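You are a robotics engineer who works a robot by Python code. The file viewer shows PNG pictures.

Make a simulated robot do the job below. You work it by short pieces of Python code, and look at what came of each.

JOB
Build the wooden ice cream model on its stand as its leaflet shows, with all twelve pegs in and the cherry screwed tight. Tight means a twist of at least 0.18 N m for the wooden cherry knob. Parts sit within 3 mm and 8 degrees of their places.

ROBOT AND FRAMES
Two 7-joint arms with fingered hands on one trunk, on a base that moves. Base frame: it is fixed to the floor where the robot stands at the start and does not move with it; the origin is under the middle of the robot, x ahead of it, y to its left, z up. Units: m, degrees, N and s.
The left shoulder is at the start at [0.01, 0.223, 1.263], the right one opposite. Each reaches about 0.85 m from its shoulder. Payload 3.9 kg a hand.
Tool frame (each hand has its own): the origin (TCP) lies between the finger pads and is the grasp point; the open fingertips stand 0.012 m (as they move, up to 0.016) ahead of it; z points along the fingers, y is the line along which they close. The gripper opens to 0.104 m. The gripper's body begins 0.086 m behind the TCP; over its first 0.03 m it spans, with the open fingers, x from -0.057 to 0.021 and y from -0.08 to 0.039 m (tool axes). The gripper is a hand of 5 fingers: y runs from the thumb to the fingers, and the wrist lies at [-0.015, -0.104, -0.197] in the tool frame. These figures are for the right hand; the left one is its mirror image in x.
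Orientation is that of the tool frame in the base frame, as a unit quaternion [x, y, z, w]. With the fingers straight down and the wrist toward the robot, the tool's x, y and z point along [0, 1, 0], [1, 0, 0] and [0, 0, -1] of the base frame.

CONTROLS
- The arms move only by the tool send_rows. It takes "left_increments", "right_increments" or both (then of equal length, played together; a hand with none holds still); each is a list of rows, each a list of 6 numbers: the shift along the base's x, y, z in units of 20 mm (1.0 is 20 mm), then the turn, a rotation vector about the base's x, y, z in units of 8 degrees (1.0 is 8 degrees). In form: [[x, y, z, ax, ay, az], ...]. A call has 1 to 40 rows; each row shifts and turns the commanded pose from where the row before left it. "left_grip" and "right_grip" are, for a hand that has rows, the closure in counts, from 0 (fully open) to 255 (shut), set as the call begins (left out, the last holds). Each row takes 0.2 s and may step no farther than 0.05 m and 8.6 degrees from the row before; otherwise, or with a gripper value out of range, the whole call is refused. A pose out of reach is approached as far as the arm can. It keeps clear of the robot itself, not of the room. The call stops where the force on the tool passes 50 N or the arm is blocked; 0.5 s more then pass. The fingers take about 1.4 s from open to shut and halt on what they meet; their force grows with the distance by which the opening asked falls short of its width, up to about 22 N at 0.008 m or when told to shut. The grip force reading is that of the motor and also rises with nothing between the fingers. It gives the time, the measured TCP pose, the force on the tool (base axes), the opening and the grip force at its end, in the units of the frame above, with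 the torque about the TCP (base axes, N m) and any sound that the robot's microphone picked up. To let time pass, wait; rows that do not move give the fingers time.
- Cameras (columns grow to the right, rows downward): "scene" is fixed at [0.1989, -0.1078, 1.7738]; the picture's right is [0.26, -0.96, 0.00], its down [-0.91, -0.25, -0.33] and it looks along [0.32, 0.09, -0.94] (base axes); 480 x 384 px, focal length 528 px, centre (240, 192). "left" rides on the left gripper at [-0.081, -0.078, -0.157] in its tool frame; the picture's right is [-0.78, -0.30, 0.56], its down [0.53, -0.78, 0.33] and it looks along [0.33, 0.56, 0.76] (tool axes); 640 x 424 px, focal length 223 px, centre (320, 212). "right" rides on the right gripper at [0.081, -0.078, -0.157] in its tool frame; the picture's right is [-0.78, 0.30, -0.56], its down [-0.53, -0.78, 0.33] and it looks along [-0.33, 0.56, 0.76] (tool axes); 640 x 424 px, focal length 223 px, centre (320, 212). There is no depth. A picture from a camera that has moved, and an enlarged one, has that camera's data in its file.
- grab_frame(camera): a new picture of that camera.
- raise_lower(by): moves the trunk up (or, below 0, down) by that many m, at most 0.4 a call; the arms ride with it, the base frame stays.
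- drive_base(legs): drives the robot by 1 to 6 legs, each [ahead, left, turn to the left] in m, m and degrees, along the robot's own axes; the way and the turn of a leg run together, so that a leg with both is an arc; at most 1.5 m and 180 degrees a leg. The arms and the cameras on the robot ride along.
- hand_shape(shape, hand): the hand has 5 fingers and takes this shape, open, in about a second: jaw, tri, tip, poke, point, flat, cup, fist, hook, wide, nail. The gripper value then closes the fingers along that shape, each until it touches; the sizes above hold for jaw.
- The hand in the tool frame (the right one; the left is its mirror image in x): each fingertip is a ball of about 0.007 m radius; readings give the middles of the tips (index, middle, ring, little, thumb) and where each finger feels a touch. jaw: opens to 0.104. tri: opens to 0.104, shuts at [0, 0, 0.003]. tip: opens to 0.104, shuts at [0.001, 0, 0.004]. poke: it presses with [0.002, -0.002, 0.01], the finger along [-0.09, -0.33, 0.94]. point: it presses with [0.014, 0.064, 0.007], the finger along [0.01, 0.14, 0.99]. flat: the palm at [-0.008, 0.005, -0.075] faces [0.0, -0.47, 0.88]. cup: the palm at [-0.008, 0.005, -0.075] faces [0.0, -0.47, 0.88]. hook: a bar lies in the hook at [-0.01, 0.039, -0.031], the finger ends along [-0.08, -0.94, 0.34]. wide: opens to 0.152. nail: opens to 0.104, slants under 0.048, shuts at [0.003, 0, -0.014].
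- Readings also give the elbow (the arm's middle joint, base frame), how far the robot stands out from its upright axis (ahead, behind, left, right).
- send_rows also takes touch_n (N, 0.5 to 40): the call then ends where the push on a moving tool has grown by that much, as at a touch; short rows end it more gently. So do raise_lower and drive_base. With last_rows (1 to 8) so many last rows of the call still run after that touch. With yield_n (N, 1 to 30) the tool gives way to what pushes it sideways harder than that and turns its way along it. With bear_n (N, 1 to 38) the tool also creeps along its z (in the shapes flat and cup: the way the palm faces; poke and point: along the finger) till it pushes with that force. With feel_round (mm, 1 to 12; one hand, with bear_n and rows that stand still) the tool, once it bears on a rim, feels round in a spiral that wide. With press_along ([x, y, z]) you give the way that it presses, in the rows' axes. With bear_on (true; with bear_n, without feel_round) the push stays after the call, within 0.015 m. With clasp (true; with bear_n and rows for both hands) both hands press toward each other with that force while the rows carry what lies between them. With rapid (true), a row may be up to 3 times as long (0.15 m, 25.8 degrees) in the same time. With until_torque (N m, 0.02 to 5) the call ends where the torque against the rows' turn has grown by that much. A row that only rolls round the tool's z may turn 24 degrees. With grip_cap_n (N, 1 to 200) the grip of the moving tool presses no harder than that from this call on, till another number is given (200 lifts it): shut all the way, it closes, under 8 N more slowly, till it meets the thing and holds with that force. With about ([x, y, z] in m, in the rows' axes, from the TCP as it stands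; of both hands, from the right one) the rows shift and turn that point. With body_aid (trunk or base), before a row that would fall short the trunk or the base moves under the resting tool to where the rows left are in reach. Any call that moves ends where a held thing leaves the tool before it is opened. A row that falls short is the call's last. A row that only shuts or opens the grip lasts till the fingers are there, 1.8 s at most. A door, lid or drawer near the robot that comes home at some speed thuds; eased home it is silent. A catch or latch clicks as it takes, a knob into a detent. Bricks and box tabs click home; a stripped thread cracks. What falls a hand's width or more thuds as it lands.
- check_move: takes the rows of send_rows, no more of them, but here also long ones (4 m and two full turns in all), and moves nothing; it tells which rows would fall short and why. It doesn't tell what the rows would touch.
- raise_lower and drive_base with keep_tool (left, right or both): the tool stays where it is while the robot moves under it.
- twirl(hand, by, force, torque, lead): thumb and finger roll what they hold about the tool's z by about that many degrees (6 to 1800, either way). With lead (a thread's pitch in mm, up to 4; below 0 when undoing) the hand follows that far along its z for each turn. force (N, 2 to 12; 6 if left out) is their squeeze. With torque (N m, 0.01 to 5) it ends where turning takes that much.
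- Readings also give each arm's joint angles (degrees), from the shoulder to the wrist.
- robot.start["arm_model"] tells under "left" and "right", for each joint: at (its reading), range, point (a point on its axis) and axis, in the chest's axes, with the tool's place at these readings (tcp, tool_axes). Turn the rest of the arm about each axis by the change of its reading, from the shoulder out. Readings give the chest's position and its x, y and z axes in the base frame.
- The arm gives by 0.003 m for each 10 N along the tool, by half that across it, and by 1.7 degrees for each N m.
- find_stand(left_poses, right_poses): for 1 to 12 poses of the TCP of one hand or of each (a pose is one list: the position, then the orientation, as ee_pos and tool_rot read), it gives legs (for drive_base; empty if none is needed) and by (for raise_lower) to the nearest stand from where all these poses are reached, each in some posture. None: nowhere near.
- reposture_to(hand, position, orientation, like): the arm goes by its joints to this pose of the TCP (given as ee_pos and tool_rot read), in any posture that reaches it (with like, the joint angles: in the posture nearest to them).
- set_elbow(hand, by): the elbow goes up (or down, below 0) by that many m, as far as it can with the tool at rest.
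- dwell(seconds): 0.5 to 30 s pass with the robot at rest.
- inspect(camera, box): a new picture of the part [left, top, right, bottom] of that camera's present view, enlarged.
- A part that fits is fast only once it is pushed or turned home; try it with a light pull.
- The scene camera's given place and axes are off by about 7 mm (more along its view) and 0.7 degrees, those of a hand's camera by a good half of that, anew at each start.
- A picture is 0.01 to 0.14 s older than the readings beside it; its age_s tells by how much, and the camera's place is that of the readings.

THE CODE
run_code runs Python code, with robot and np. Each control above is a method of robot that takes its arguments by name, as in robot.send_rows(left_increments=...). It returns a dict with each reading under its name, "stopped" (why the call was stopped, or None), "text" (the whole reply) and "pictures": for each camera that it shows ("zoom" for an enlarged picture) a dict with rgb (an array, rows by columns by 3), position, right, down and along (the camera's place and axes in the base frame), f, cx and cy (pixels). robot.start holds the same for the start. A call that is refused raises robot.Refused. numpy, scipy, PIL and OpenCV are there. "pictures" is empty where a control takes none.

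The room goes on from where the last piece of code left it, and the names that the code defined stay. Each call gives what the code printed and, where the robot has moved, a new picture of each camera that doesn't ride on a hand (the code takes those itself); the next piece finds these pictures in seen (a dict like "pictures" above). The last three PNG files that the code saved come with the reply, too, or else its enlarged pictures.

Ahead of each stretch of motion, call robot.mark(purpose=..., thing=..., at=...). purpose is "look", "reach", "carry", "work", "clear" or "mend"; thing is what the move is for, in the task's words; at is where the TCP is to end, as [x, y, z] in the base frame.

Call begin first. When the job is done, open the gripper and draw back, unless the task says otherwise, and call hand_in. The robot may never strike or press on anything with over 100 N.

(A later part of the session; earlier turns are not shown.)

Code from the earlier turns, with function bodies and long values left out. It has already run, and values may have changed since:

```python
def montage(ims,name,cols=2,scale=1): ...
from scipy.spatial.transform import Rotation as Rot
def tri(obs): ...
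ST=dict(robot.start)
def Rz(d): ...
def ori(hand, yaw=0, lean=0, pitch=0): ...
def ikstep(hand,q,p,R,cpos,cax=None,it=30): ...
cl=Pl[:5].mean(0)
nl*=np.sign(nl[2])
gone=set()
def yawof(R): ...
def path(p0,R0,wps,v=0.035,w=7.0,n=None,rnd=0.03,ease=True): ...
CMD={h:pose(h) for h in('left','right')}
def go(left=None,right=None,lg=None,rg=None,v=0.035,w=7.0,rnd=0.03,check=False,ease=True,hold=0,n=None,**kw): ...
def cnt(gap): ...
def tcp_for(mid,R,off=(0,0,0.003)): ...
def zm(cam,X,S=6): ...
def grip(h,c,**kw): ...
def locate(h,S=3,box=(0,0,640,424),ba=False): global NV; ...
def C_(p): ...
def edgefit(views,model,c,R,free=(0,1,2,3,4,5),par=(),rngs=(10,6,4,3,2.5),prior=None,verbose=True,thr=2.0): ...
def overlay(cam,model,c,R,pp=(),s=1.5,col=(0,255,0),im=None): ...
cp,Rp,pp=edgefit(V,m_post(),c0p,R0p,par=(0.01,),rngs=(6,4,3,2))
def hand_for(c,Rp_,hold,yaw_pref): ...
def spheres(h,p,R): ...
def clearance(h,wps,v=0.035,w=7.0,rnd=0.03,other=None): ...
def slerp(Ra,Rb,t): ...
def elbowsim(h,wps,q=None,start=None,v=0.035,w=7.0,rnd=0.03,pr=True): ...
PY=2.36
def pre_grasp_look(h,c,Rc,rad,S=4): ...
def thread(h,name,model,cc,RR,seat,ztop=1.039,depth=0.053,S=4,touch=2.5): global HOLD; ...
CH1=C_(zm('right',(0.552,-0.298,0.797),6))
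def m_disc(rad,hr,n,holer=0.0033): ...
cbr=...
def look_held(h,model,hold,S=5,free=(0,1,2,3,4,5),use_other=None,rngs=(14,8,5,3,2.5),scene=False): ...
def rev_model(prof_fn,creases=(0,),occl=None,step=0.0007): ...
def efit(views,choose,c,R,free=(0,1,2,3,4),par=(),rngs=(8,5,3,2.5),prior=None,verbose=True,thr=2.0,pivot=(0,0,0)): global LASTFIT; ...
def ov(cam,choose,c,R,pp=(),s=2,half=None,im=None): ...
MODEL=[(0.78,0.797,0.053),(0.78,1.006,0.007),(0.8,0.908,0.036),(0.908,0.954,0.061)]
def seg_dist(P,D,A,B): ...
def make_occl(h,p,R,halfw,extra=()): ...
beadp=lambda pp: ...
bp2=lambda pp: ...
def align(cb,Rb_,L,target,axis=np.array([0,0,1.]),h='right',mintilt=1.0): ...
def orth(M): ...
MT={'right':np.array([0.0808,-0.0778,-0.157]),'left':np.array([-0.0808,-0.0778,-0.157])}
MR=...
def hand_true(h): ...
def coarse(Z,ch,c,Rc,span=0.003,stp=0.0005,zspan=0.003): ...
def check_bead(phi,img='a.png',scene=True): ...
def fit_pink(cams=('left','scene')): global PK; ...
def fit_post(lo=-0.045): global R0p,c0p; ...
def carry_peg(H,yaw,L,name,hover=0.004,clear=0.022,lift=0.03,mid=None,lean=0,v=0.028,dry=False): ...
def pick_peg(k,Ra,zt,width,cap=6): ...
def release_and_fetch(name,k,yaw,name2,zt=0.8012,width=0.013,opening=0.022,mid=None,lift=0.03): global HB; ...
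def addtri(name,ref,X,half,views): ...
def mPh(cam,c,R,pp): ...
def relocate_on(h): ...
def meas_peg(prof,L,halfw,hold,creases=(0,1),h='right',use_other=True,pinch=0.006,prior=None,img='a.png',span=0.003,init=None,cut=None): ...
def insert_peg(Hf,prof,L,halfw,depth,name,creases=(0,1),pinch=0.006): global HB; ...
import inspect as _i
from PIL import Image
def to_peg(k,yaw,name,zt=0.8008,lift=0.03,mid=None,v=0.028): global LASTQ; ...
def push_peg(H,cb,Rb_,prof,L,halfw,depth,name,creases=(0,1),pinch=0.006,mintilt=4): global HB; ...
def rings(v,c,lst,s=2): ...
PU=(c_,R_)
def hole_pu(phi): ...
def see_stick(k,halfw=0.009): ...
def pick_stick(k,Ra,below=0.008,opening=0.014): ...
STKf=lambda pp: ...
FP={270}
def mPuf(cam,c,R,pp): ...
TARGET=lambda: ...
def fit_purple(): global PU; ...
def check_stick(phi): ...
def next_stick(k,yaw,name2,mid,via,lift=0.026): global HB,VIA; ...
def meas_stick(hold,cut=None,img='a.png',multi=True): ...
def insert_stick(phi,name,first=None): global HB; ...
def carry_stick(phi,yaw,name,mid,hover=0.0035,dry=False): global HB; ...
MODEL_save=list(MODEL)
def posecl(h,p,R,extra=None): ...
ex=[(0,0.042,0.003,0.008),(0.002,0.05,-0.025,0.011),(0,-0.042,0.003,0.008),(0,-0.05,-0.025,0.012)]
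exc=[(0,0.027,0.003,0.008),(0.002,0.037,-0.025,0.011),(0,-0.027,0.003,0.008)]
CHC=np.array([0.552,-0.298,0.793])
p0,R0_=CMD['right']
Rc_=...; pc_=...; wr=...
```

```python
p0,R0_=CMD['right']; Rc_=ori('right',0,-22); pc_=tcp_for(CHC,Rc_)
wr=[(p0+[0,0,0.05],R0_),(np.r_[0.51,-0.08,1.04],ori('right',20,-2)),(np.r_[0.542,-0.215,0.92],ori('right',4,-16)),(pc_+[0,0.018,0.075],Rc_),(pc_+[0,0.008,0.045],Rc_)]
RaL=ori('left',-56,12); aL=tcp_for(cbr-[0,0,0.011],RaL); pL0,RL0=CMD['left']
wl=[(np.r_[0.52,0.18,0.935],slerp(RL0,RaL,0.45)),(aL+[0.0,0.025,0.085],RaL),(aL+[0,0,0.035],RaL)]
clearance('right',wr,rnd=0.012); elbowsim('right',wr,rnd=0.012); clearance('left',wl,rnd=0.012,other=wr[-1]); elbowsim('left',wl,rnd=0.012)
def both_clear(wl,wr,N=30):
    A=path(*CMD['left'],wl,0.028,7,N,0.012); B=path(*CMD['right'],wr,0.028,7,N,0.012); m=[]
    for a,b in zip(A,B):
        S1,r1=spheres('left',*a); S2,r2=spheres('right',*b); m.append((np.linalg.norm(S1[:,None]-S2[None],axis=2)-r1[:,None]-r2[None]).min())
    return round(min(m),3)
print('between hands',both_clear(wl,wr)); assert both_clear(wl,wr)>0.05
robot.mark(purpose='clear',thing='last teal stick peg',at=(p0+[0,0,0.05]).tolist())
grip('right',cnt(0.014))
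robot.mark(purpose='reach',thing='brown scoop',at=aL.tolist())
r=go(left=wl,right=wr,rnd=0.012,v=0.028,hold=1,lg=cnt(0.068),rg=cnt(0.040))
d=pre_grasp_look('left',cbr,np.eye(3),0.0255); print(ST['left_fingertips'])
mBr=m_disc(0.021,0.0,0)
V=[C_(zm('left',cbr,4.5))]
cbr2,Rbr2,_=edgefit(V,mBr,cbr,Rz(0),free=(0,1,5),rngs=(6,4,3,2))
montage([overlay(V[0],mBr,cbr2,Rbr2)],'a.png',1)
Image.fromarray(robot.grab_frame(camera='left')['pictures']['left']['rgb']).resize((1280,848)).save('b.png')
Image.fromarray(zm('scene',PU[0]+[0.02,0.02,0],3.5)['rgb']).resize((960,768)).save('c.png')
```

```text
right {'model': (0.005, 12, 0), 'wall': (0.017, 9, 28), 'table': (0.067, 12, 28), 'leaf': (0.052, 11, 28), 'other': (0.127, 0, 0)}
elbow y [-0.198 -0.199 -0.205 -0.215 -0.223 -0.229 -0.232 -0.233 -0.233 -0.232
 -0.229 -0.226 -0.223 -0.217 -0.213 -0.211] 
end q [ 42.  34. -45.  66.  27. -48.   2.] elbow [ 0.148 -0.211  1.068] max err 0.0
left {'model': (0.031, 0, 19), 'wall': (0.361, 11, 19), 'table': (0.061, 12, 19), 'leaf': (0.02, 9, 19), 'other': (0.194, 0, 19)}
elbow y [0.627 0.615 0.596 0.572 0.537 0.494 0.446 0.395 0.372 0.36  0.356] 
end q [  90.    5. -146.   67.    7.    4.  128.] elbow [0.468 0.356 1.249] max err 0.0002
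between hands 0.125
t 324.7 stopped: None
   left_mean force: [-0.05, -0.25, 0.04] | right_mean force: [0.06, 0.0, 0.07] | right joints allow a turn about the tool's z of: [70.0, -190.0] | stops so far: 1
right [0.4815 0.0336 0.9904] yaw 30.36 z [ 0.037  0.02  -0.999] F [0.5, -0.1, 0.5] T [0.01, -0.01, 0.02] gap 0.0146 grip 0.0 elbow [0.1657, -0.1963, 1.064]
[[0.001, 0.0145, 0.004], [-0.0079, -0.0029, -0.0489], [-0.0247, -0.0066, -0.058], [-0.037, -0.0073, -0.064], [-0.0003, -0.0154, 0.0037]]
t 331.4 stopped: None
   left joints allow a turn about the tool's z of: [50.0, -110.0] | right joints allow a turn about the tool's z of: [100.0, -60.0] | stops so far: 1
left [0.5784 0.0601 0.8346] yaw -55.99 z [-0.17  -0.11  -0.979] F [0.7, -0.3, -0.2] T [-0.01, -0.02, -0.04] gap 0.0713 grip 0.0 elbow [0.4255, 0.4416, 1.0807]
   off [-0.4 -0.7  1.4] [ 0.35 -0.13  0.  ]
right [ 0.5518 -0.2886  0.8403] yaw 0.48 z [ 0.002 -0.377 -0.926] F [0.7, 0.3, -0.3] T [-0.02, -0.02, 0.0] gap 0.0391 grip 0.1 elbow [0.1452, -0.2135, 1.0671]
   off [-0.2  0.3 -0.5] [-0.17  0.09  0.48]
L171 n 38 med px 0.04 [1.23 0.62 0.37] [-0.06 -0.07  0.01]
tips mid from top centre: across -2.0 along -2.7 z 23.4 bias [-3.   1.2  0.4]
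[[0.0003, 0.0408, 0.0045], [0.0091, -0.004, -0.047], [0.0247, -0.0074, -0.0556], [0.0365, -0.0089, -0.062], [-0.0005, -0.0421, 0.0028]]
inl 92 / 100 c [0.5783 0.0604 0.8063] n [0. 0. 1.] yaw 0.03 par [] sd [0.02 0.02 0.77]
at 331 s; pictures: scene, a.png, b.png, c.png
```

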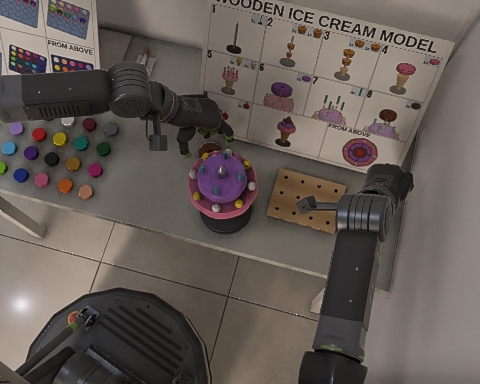

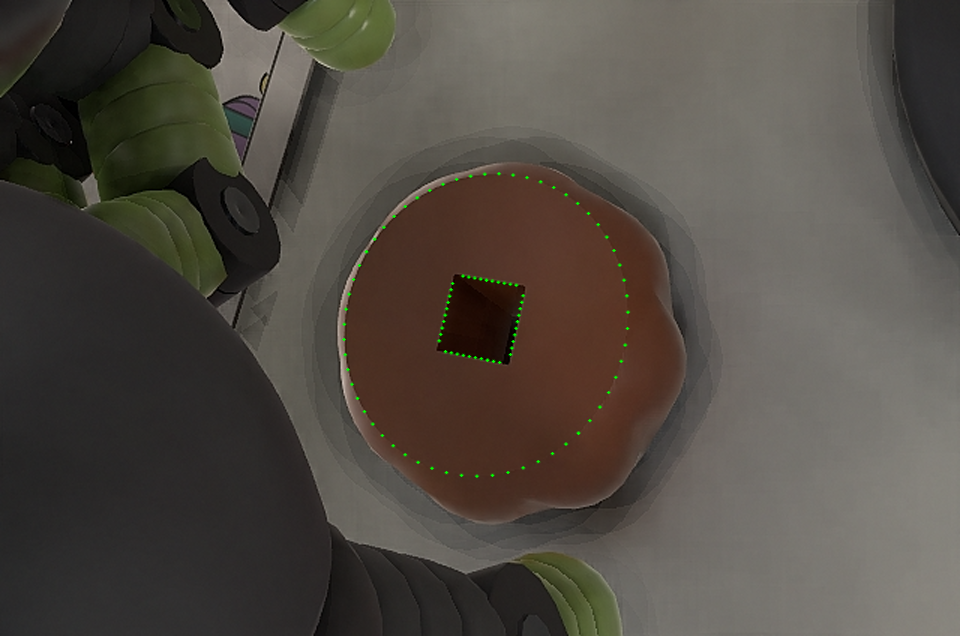

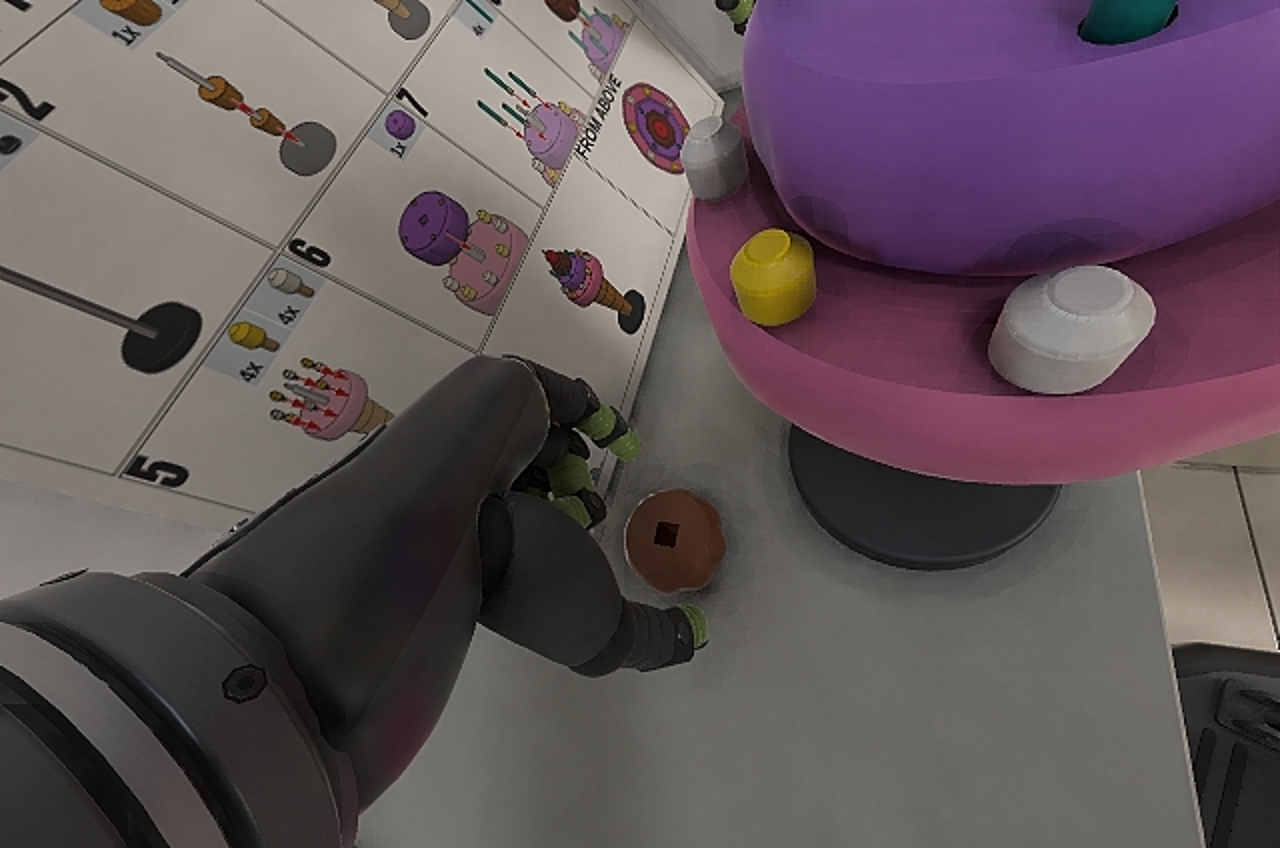

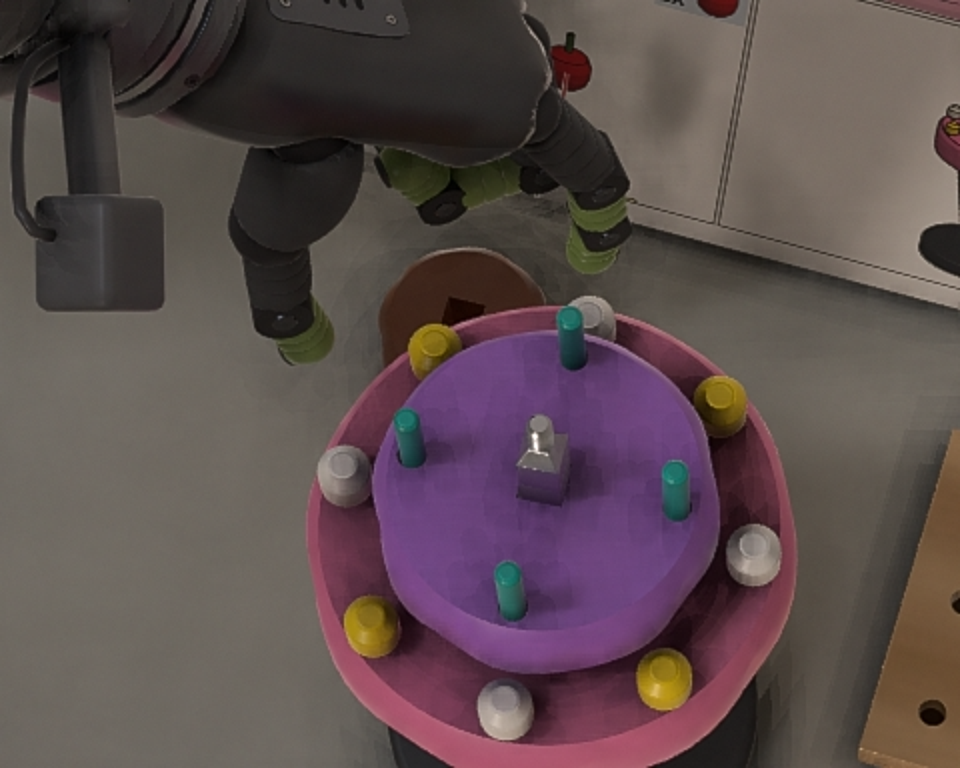

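```python
p0,_=CMD['left']; tg=p0-d+[0,0,-0.011]+RaL[:,1]*0.0005
r=go(left=[(tg+[0,0,0.02],RaL),(tg,RaL)],v=0.012,rnd=0.003,hold=1,touch_n=2.5)
d=pre_grasp_look('left',cbr2,np.eye(3),0.0255)
assert not r['stopped']
if np.linalg.norm(d[:2])<0.0018:
    r=grip('left',cnt(0.0415),grip_cap_n=6); gone.add('brown')
    locate('left'); pL,RL=hand_true('left')
    V=[C_(zm('left',cbr,4.5))]
    c2,R2,_=edgefit(V,mBr,cbr2,Rbr2,free=(0,1,5),rngs=(14,8,5,3,2))
    HOLD=(RL.T@(c2-pL),RL.T@R2); print(HOLD[0]*1e3)
    montage([overlay(V[0],mBr,c2,R2)],'a.png',1)
print(ST['left_joint angles'])
```

```text
t 333.4 stopped: None
   left joints allow a turn about the tool's z of: [40.0, -100.0] | stops so far: 1
left [0.5799 0.0608 0.8006] yaw -55.98 z [-0.17  -0.112 -0.979] F [0.5, -0.3, 0.4] T [-0.03, -0.01, 0.01] gap 0.0713 grip 0.1 elbow [0.4154, 0.4285, 1.0713]
   off [-2.4  1.5  1.8] [ 0.24 -0.16  0.02]
L172 n 29 med px 0.04 [ 0.95 -1.22  0.2 ] [-0.03 -0.03  0.04]
tips mid from top centre: across 0.3 along 0.4 z -10.6 bias [-2.9  1.4  0.8]
t 334.6 stopped: None
   left_mean force: [-0.11, 0.28, -0.13] | left_touch: [[-0.0005, 0.0228, 0.004], -, -, -, [0.0002, -0.0261, 0.0036]] | right_mean force: [0.08, 0.17, 0.24] | left joints allow a turn about the tool's z of: [40.0, -100.0] | stops so far: 1
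left [0.5798 0.0607 0.8008] yaw -55.98 z [-0.17  -0.112 -0.979] F [0.0, 0.2, 0.1] T [-0.01, 0.02, 0.04] gap 0.0452 grip 5.7 elbow [0.4154, 0.4285, 1.0713]
[[0.0003, 0.0282, 0.0045], [0.0088, -0.0026, -0.0508], [0.0252, -0.0068, -0.0584], [0.0353, -0.0079, -0.0641], [-0.0005, -0.032, 0.0029]]
L173 n 28 med px 0.03 [ 0.92 -1.15  0.14] [-0.03 -0.03  0.05]
inl 93 / 100 c [0.5779 0.0612 0.8063] n [0. 0. 1.] yaw -0.31 par [] sd [0.02 0.02 1.26]
[-2.18132557 -1.3380888  -6.2442034 ]
[52.0, 16.2, -73.8, 61.9, 64.3, -38.7, 5.5]
at 335 s; pictures: scene, a.png
```

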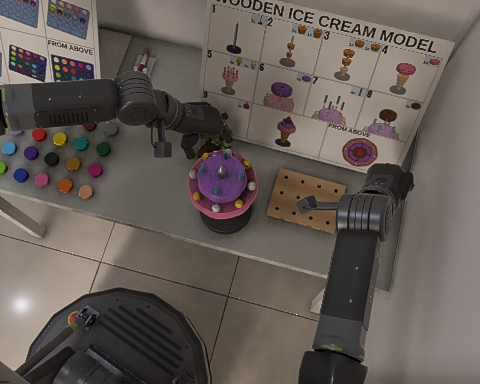

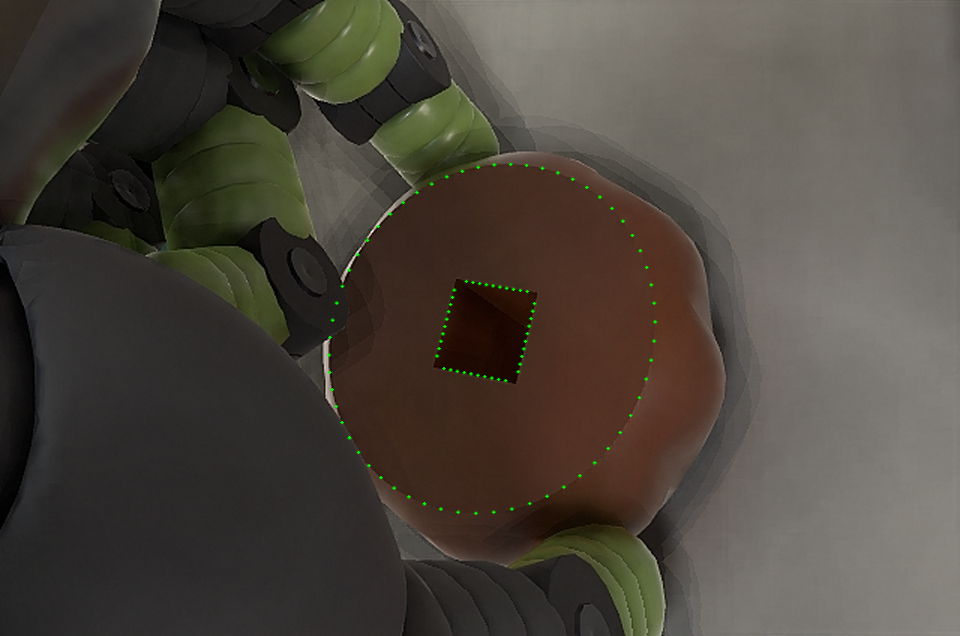

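```python
pe,Re=hand_for([cp[0],cp[1],1.0396],Rz(PY),HOLD,-54); pe=pe-np.array([-0.002,0.0005,0.001])
p0,R0_=CMD['left']
wc=[(p0+[0,0,0.04],R0_),(np.r_[0.578,0.065,0.99],R0_),(np.r_[0.54,0.04,1.045],Re),(pe+[0.008,0.005,0.008],Re),(pe,Re)]
print(yawof(Re)); m=clearance('left',wc+[(pe-[0,0,0.043],Re)],rnd=0.015); q=elbowsim('left',wc,rnd=0.015)
chk=go(left=wc+[(pe-[0,0,0.043],Re)],v=0.028,rnd=0.015,check=True)
assert 'short' not in chk['text'] and m>-0.001
robot.mark(purpose='carry',thing='brown scoop',at=(pe-[0,0,0.0436]).tolist())
r=go(left=wc,v=0.028,rnd=0.015,hold=1)
cc,RR,HOLD=look_held('left',mBr,HOLD,S=4.5,scene=True)
print(cc-cp,Rot.from_matrix(RR).as_euler('xyz',degrees=True))
```

```text
-53.378808500885654
left {'model': (0.003, 12, 23), 'wall': (0.301, 11, 23), 'table': (0.031, 12, 0), 'leaf': (0.001, 9, 0), 'other': (0.1, 11, 23)}
elbow y [0.428 0.436 0.446 0.453 0.459 0.462 0.462 0.455 0.443 0.427 0.414 0.411] 
end q [ 69.  16. -72.  96.  55. -69.  45.] elbow [0.461 0.411 1.158] max err 0.0001
16 every row is in reach
left fingertips at the last pose, as now bent (base frame): [[0.497, -0.023, 0.986], [0.494, 0.013, 1.037], [0.506, 0.026, 1.042], [0.515, 0.034, 1.046], [0.462, 0.025, 0.987]]
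t 338.1 stopped: None
   left_touch: [[0.0, 0.0236, 0.004], -, -, -, [0.0009, -0.0262, 0.0036]] | left joints allow a turn about the tool's z of: [120.0, -130.0] | stops so far: 1
left [ 4.8040e-01 -5.0000e-04  1.0325e+00] yaw -53.6 z [-0.162 -0.112 -0.98 ] F [-0.3, -0.8, -0.5] T [0.0, 0.0, 0.0] gap 0.0439 grip 6.3 elbow [0.4617, 0.4107, 1.1587]
   off [-2.3  0.3  0.5] [ 0.29 -0.01 -0.22]
L174 n 35 med px 0.03 [1.04 0.31 0.86] [-0.06  0.07  0.04]
bias [-2.85  0.67  0.16] [ 0.46 -0.05 -0.28]
inl 193 / 200 c [4.7840e-01 5.0000e-04 1.0394e+00] n [ 0.0023 -0.0088  1.    ] yaw 2.0 par [] sd [0.06 0.02 0.12 0.25 0.17 0.59]
slip mm [-0.01  0.   -0.67] deg [ 0.16 -0.13  0.05]
[-0.00075469  0.00019224  0.05012212] [0.50603082 0.11572707 2.00348859]
at 338 s; pictures: scene, a.png
```

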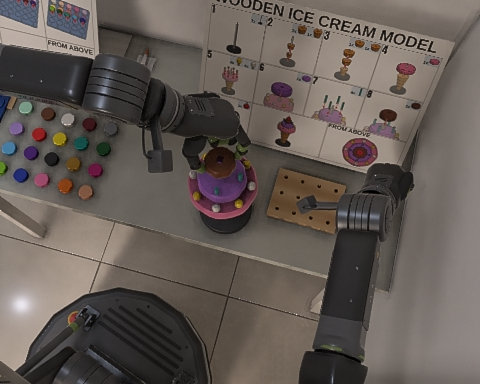

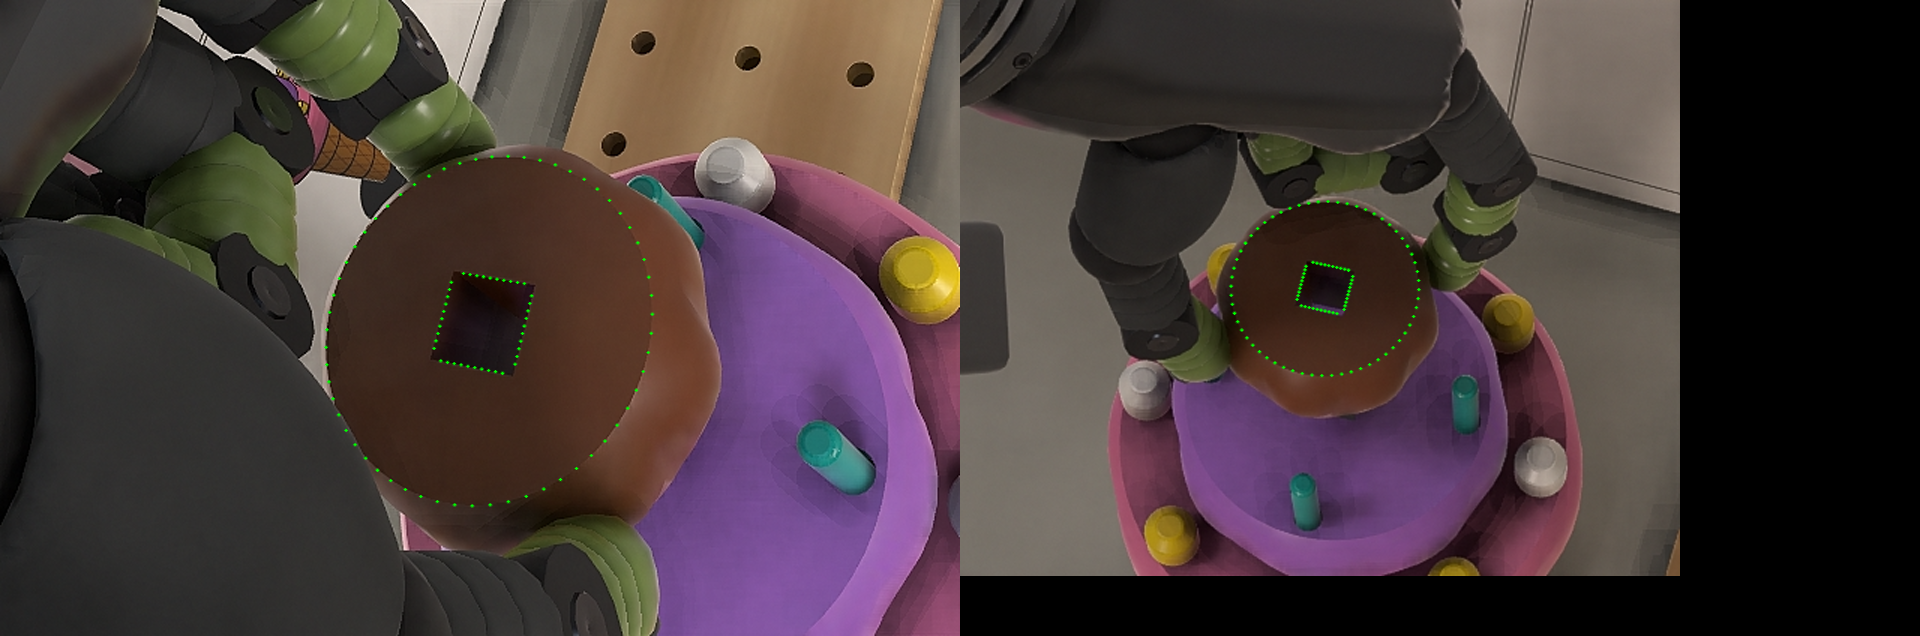

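```python
ok,c,R=thread('left','brown scoop',mBr,cc,RR,0.9958,ztop=1.035,depth=0.0378,S=4.5,touch=2.0)
print(ok,c,Rot.from_matrix(R).as_euler('xyz',degrees=True))
Image.fromarray(zm('scene',PU[0]+[0,0,0.02],5)['rgb']).resize((960,768)).save('c.png')
```

```text
t 340.4 stopped: None
   left_touch: [[-0.0005, 0.0218, 0.0044], -, -, -, [0.0008, -0.0264, 0.004]] | left joints allow a turn about the tool's z of: [120.0, -130.0] | stops so far: 1
left [ 0.4831 -0.0015  0.9915] yaw -53.09 z [-0.159 -0.12  -0.98 ] F [-1.0, 0.0, -0.5] T [0.05, -0.02, -0.02] gap 0.0435 grip 5.8 elbow [0.4485, 0.4144, 1.1334]
   off [-0.4 -0.5  1.7] [ 0.4   0.   -0.07]
L175 n 37 med px 0.03 [ 0.98 -0.14  0.34] [-0.01 -0.    0.11]
bias [-2.34  0.34  0.6 ] [ 0.57 -0.03 -0.13]
inl 87 / 100 c [ 4.800e-01 -1.000e-04  9.969e-01] n [7.000e-04 1.120e-02 9.999e-01] yaw 1.92 par [] sd [0.08 0.03 0.18 0.23 0.2  1.07]
slip mm [0.35 0.14 0.73] deg [-0.46 -0.46  0.69]
True [ 4.79966597e-01 -5.08794655e-05  9.96871761e-01] [-0.63907695  0.063195    1.92294317]
at 340 s; pictures: scene, a.png, c.png
```

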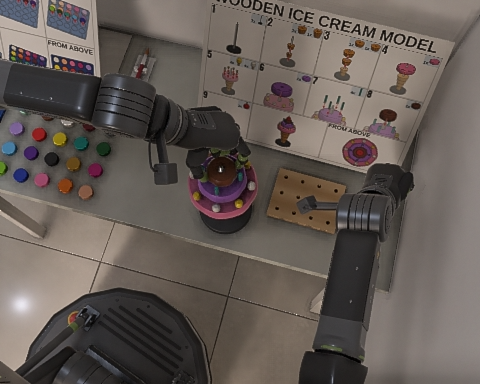

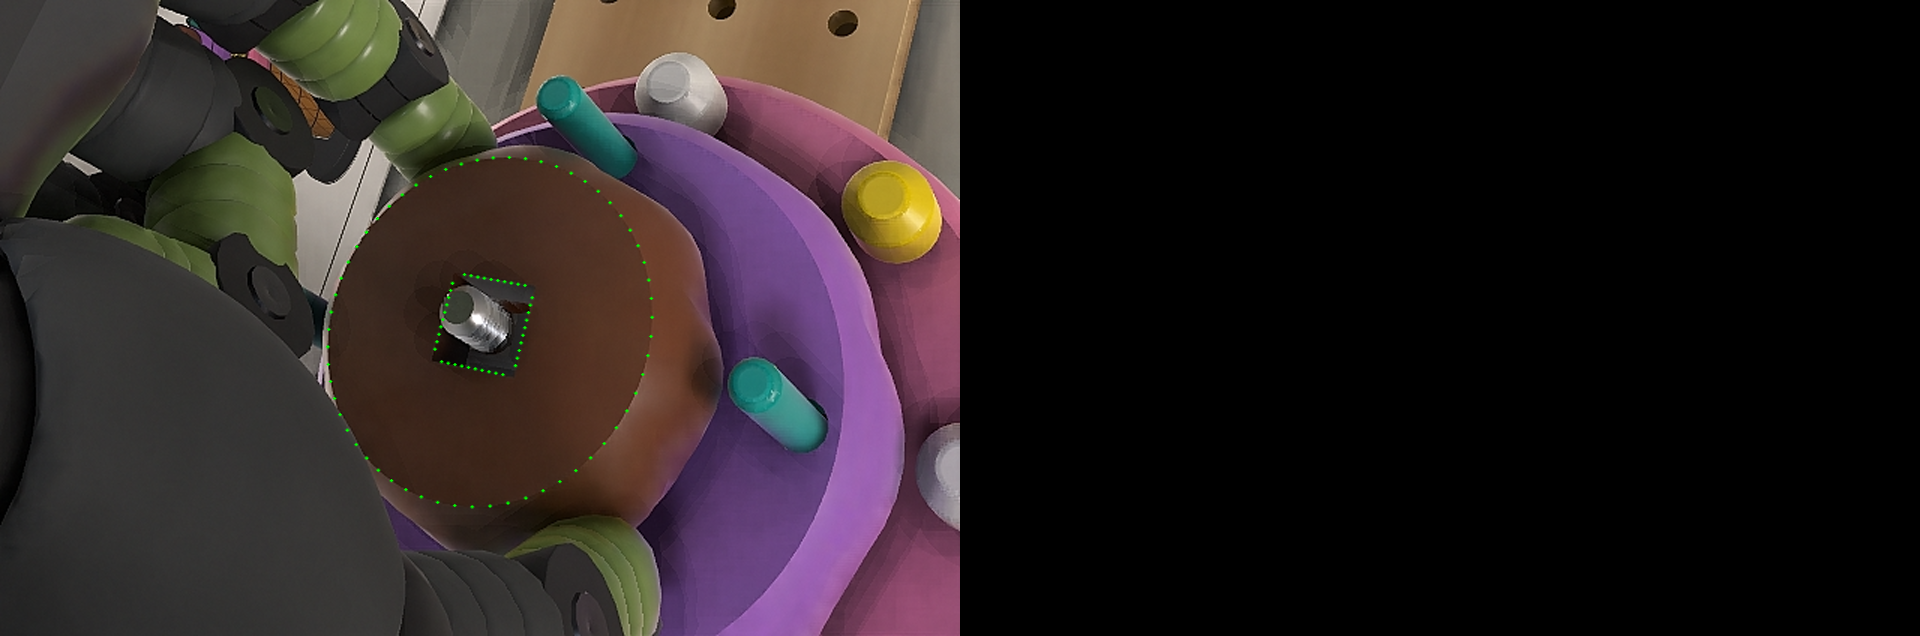

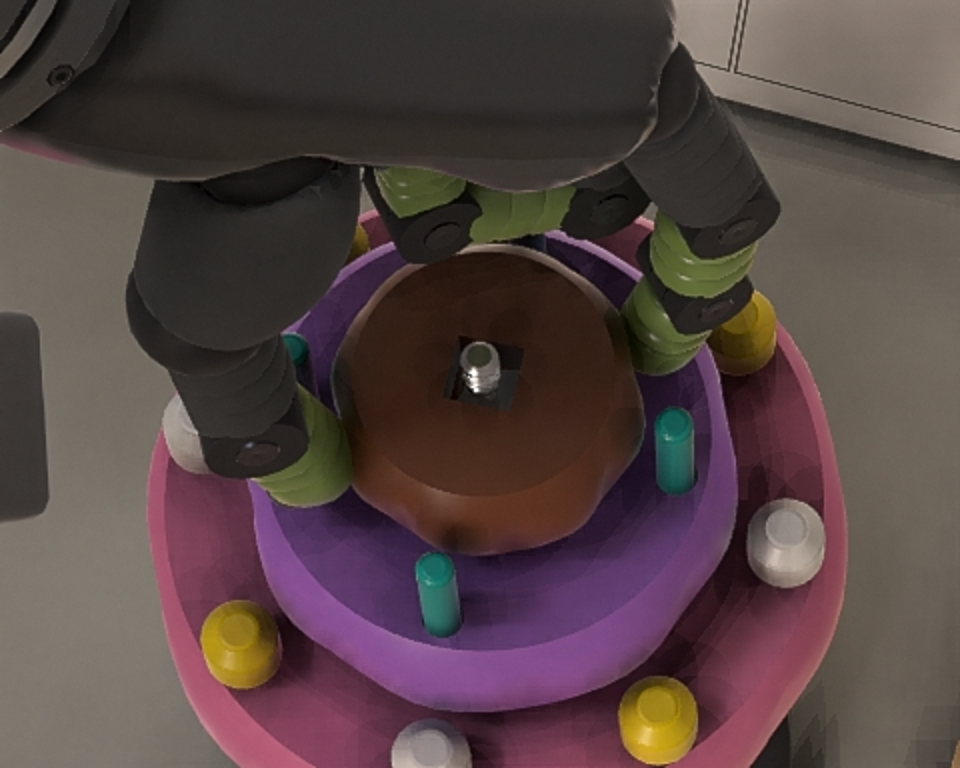

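```python
MODEL[:]=[(0.78,0.797,0.053),(0.78,1.006,0.007),(0.8,0.85,0.027),(0.85,0.908,0.036),(0.908,0.954,0.061),(0.94,0.970,0.0425),(0.97,0.996,0.036)]
PK_TIP=np.array([-0.002,-0.002,0.010])
def holdpose(az,yaw,lean,pitch,r_=0.042,z=0.797):
    R=ori('left',yaw,lean,pitch); X=np.r_[cp[:2]+r_*np.array([np.cos(np.radians(az)),np.sin(np.radians(az))]),z]
    return X-R@PK_TIP,R
def camof(h,p,R):
    Rc=MR[h]@R.T
    return p+R@MT[h],Rc
def sees(p,R,X):
    c,Rc=camof('left',p,R); v=Rc@(X-c); u=(320+223*v[0]/v[2],212+223*v[1]/v[2])
    S,r=spheres('left',p,R); d=(X-c)/np.linalg.norm(X-c); t=np.clip((S-c)@d,0,None); m=(np.linalg.norm(S-c-t[:,None]*d,axis=1)-r)[2:].min()
    return np.round(u),round(float(m),3),c.round(3)
for az,yaw,lean,pitch in [(100,-80,0,30),(100,-80,0,38),(105,-60,10,30),(105,-55,15,30),(105,-45,20,28),(110,-60,10,36),(110,-50,15,36)]:
    p,R=holdpose(az,yaw,lean,pitch); pv=p+np.array([-0.005,0.10,0.135])
    print(az,yaw,lean,pitch,posecl('left',p,R),sees(pv,R,np.r_[cp[:2],1.005]))
    q=elbowsim('left',[(CMD['left'][0]+[0,0,0.035],CMD['left'][1]),(CMD['left'][0]+[-0.005,0.08,0.035],CMD['left'][1]),(pv,R),(p+[0,0.03,0.03],R),(p,R)],pr=False); 
    print('    q',q.round(0),ikstep('left',q,p,R,np.array(ST['chest position']),ST['chest axes'])[2][3].round(3))
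```

```text
100 -80 0 30 {'model': (-0.012, 11), 'wall': (0.356, 11), 'table': (0.014, 12), 'leaf': (0.114, 9)} (array([301., 143.]), 0.031, array([0.363, 0.275, 1.039]))
    q [ 44.  28. -87.  83.  48.  -1.   3.] [0.392 0.502 1.051]
100 -80 0 38 {'model': (-0.012, 11), 'wall': (0.364, 11), 'table': (0.008, 12), 'leaf': (0.115, 9)} (array([312., 153.]), 0.032, array([0.361, 0.288, 1.017]))
    q [ 42.  28. -88.  80.  40.  11.   9.] [0.383 0.507 1.042]
105 -60 10 30 {'model': (-0.012, 11), 'wall': (0.362, 11), 'table': (0.014, 12), 'leaf': (0.113, 9)} (array([342., 122.]), 0.042, array([0.338, 0.24 , 1.051]))
    q [ 24.  24. -64.  89.  -3. -16.  49.] [0.315 0.508 0.989]
105 -55 15 30 {'model': (-0.01, 11), 'wall': (0.367, 11), 'table': (0.014, 12), 'leaf': (0.11, 9)} (array([358., 120.]), 0.042, array([0.338, 0.235, 1.055]))
    q [ 21.  23. -62.  90.  -8. -17.  58.] [0.301 0.507 0.981]
105 -45 20 28 {'model': (-0.002, 11), 'wall': (0.373, 11), 'table': (0.015, 12), 'leaf': (0.111, 9)} (array([384., 116.]), 0.042, array([0.335, 0.218, 1.064]))
    q [ 19.  22. -61.  91. -20. -25.  75.] [0.289 0.502 0.973]
110 -60 10 36 {'model': (-0.012, 11), 'wall': (0.367, 11), 'table': (0.009, 12), 'leaf': (0.118, 9)} (array([346., 132.]), 0.042, array([0.327, 0.247, 1.035]))
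    q [ 17.  22. -57.  88. -14.  -9.  53.] [0.28  0.507 0.97 ]
110 -50 15 36 {'model': (-0.006, 11), 'wall': (0.372, 11), 'table': (0.009, 12), 'leaf': (0.119, 9)} (array([371., 127.]), 0.042, array([0.317, 0.228, 1.04 ]))
    q [ 12.  18. -53.  89. -36. -16.  74.] [0.249 0.498 0.957]
at 340 s; pictures: none, as the robot has not moved
```

```python
pH,RH=holdpose(105,-50,17,28); pv=pH+np.array([-0.005,0.105,0.135])
p0,R0_=CMD['left']
wv=[(p0+[0,0,0.04],R0_),(p0+[-0.005,0.075,0.04],slerp(R0_,RH,0.25)),(pv,RH)]
clearance('left',wv,rnd=0.012); elbowsim('left',wv,rnd=0.012)
robot.mark(purpose='clear',thing='brown scoop',at=pv.tolist())
grip('left',cnt(0.060))
r=go(left=wv,v=0.028,rnd=0.012,hold=1)
locate('left')
c0=np.array([cp[0],cp[1],0.9958])
V=[C_(zm('left',c0,5)),C_(zm('scene',c0,6))]
c_,R_,_=edgefit(V,mBr,c0,Rz(PY),rngs=(8,5,3,2)); BR=(c_,R_)
montage([overlay(v,mBr,c_,R_) for v in V],'a.png',2)
locate('right'); CH2=C_(zm('right',CHC+[0,0,0.003],6)); CH3=C_(zm('scene',CHC,6))
Image.fromarray(CH2['rgb']).resize((1280,848),Image.LANCZOS).save('b.png')
Image.fromarray(robot.grab_frame(camera='right')['pictures']['right']['rgb']).resize((1280,848)).save('c.png')
```

```text
left {'model': (0.005, 12, 0), 'wall': (0.301, 11, 1), 'table': (0.15, 12, 15), 'leaf': (0.184, 9, 0), 'other': (0.103, 11, 0)}
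elbow y [0.415 0.414 0.445 0.486 0.526 0.563 0.597 0.618 0.624] 
end q [ 28.  49. -62. 124.   3. -35.  67.] elbow [0.333 0.624 1.065] max err 0.0001
t 342.0 stopped: None
   left_mean force: [-0.04, -0.15, -0.07] | right_mean force: [0.17, 0.08, 0.01] | left joints allow a turn about the tool's z of: [120.0, -130.0] | stops so far: 1
left [ 0.4834 -0.0015  0.9915] yaw -53.09 z [-0.159 -0.12  -0.98 ] F [0.2, 0.8, -0.6] T [-0.03, 0.01, 0.0] gap 0.0601 grip 0.0 elbow [0.4485, 0.4144, 1.1334]
[[0.0001, 0.0367, 0.0049], [0.0085, -0.0039, -0.0485], [0.0244, -0.0062, -0.0571], [0.038, -0.008, -0.0625], [0.0002, -0.0377, 0.0029]]
t 344.9 stopped: None
   left joints allow a turn about the tool's z of: [300.0, -100.0] | stops so far: 1
left [0.465  0.1529 0.9419] yaw -41.36 z [ 0.103 -0.519 -0.849] F [-0.3, -0.6, 1.1] T [0.0, 0.0, 0.03] gap 0.0607 grip 0.0 elbow [0.3317, 0.6258, 1.0669]
   off [-0.1  1.8  1.1] [ 0.48  0.06 -0.04]
L176 n 44 med px 0.04 [0.7  0.07 0.3 ] [-0.03  0.03  0.07]
inl 181 / 200 c [ 0.4797 -0.      0.996 ] n [ 0.0018 -0.0016  1.    ] yaw 2.25 par [] sd [0.03 0.02 0.02 0.07 0.07 0.58]
R177 n 19 med px 0.05 [-1.88  0.73 -0.07] [-0.01 -0.06  0.08]
at 345 s; pictures: scene, a.png, b.png, c.png
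```

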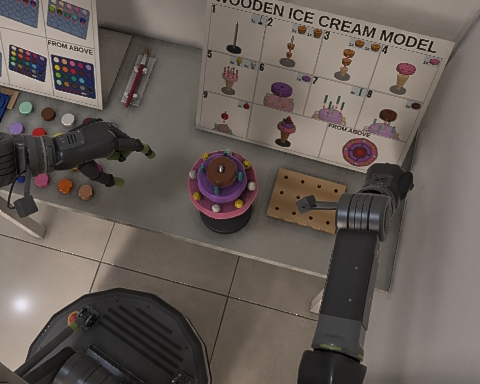

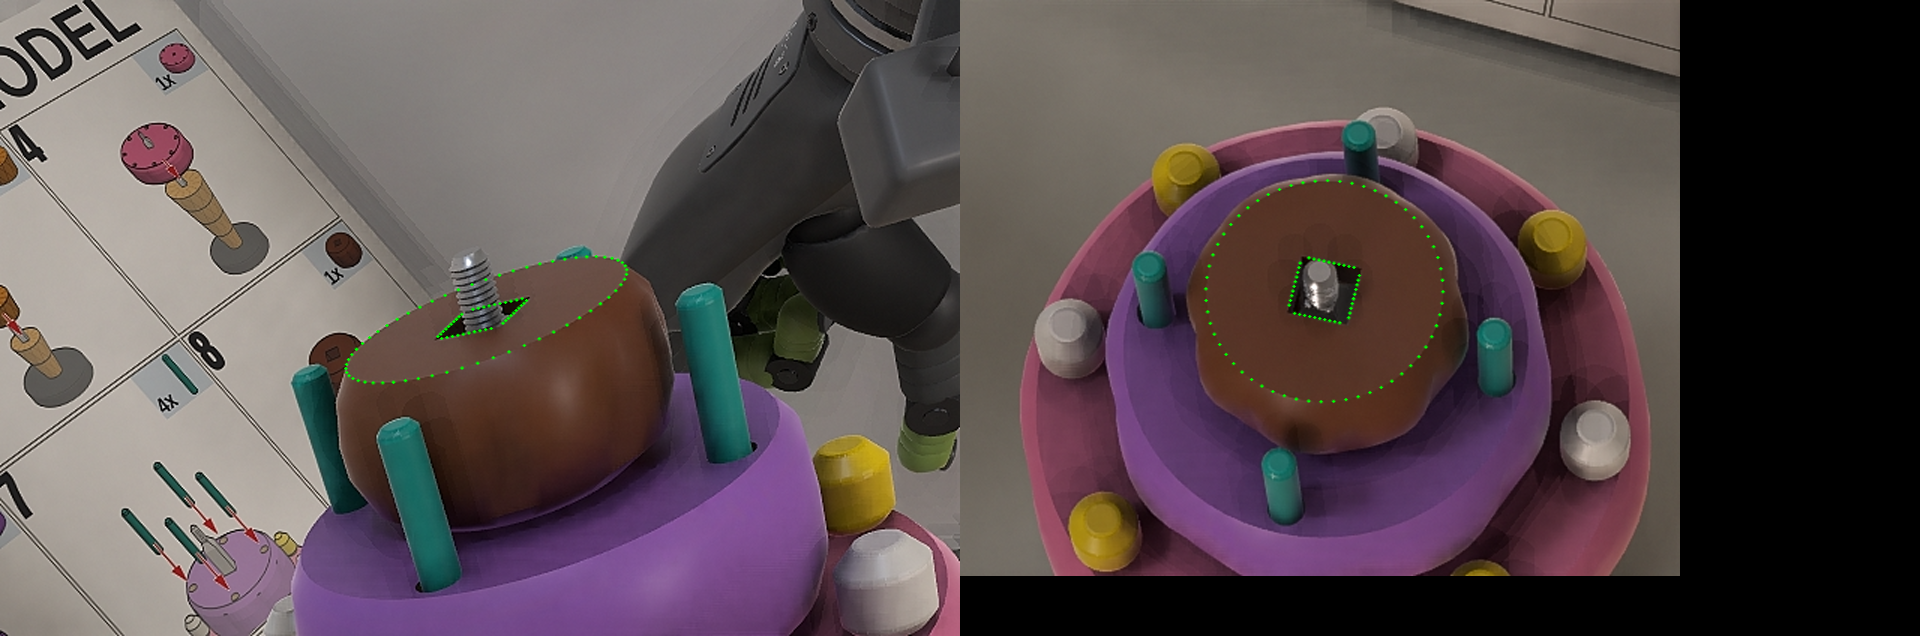

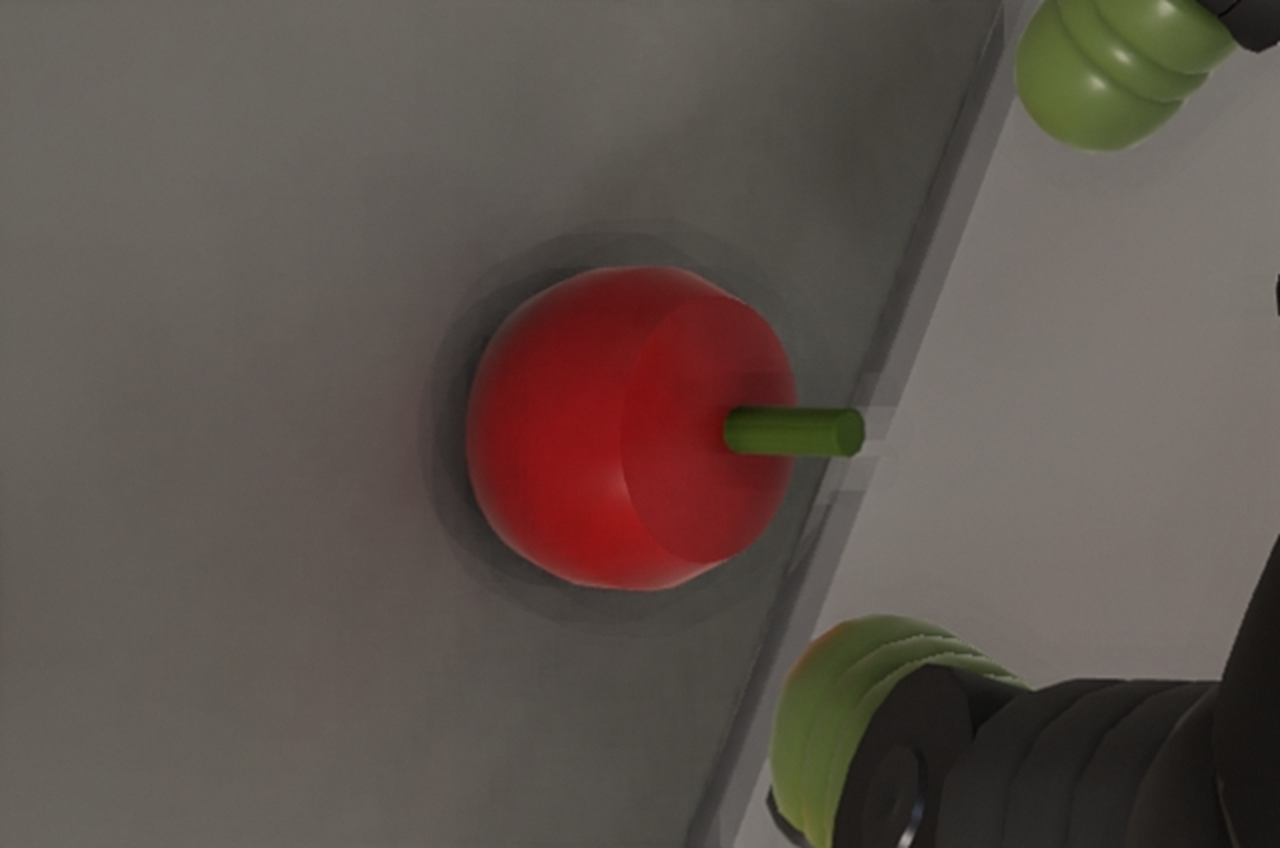

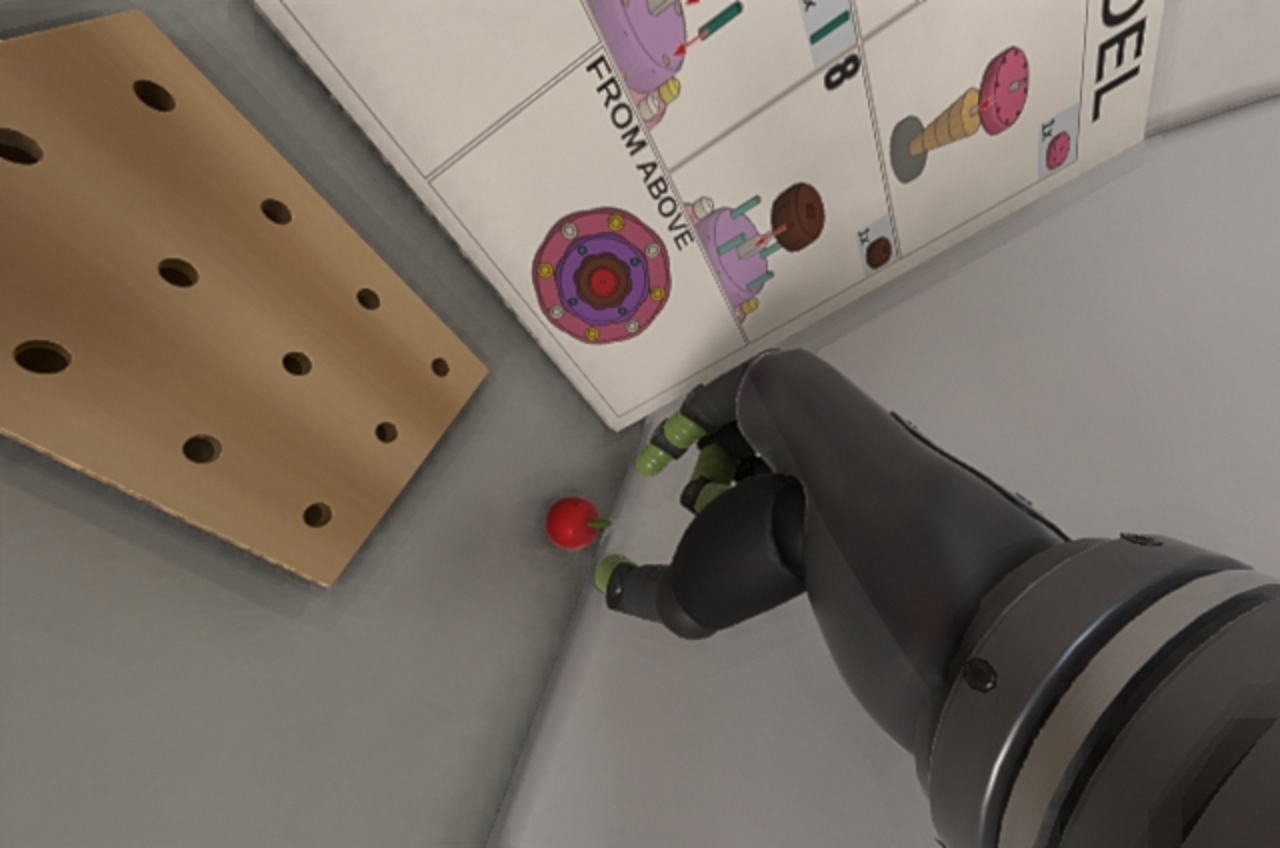

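```python
V3=[C_(CH1),CH2,CH3]
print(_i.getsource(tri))
top=tri([V3[0],V3[1],V3[2]],[(528/2,305/2),(851/2,432/2),(538/2,345/2)]) if True else None
print(top)
```

```text
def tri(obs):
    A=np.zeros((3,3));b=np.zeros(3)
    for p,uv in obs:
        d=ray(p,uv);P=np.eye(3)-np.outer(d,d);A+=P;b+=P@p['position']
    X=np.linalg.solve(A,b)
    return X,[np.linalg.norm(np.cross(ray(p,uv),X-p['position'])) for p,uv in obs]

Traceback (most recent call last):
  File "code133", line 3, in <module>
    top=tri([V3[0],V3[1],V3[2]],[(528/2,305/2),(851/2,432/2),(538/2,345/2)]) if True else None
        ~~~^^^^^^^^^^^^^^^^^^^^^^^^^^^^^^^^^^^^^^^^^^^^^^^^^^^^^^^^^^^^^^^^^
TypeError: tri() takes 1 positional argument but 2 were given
at 345 s; pictures: none, as the robot has not moved
```

```python
top,res=tri(list(zip(V3,[(528/2,305/2),(851/2,432/2),(538/2,345/2)]))); print(top,res)
top2,res=tri(list(zip(V3[1:],[(851/2,432/2),(538/2,345/2)]))); print(top2,res)
Hh=top2[2]-0.7803
def CHf(pp):
    rs,h1,rc,h2,r1,h3,rm,h4,r2,h5=pp
    return [(rs,0),(rs,-h1),(rc,-h2),(r1,-h3),(rm,-h4),(r2,-h5),(0.008,-Hh)]
chC=rev_model(CHf,creases=(0,2),occl=None,step=0.0005)
p0_=(0.0019,0.011,0.011,0.015,0.0128,0.019,0.0136,0.024,0.0122,0.031)
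pri=lambda c,R,pp:list((np.array(pp)-np.array(p0_))/0.002)
cC,RC,ppC=efit(V3[1:],chC,top2,np.eye(3),free=(0,1,2),par=p0_,rngs=(12,8,5,3,2),prior=pri)
print(Hh,cC[2]-0.7803)
montage([ov(v,chC,cC,RC,ppC,s=2,half=330) for v in V3],'a.png',3)
```

```text
[ 0.55466069 -0.30223671  0.81534148] [np.float64(0.0022778507232868693), np.float64(0.000744058914506474), np.float64(0.0016420001705606444)]
[ 0.5533226  -0.30072546  0.81612775] [np.float64(7.62919462909745e-05), np.float64(7.629194629099575e-05)]
inl [(335, 360), (76, 412)] c [ 0.5534 -0.3008  0.816 ] n [0. 0. 1.] par [ 1.85 11.   10.92 15.   13.48 20.86 13.51 27.02 12.05 31.84] sd [0.03 0.05 0.06]
0.035827745949161716 0.03574368013515139
at 345 s; pictures: a.png
```

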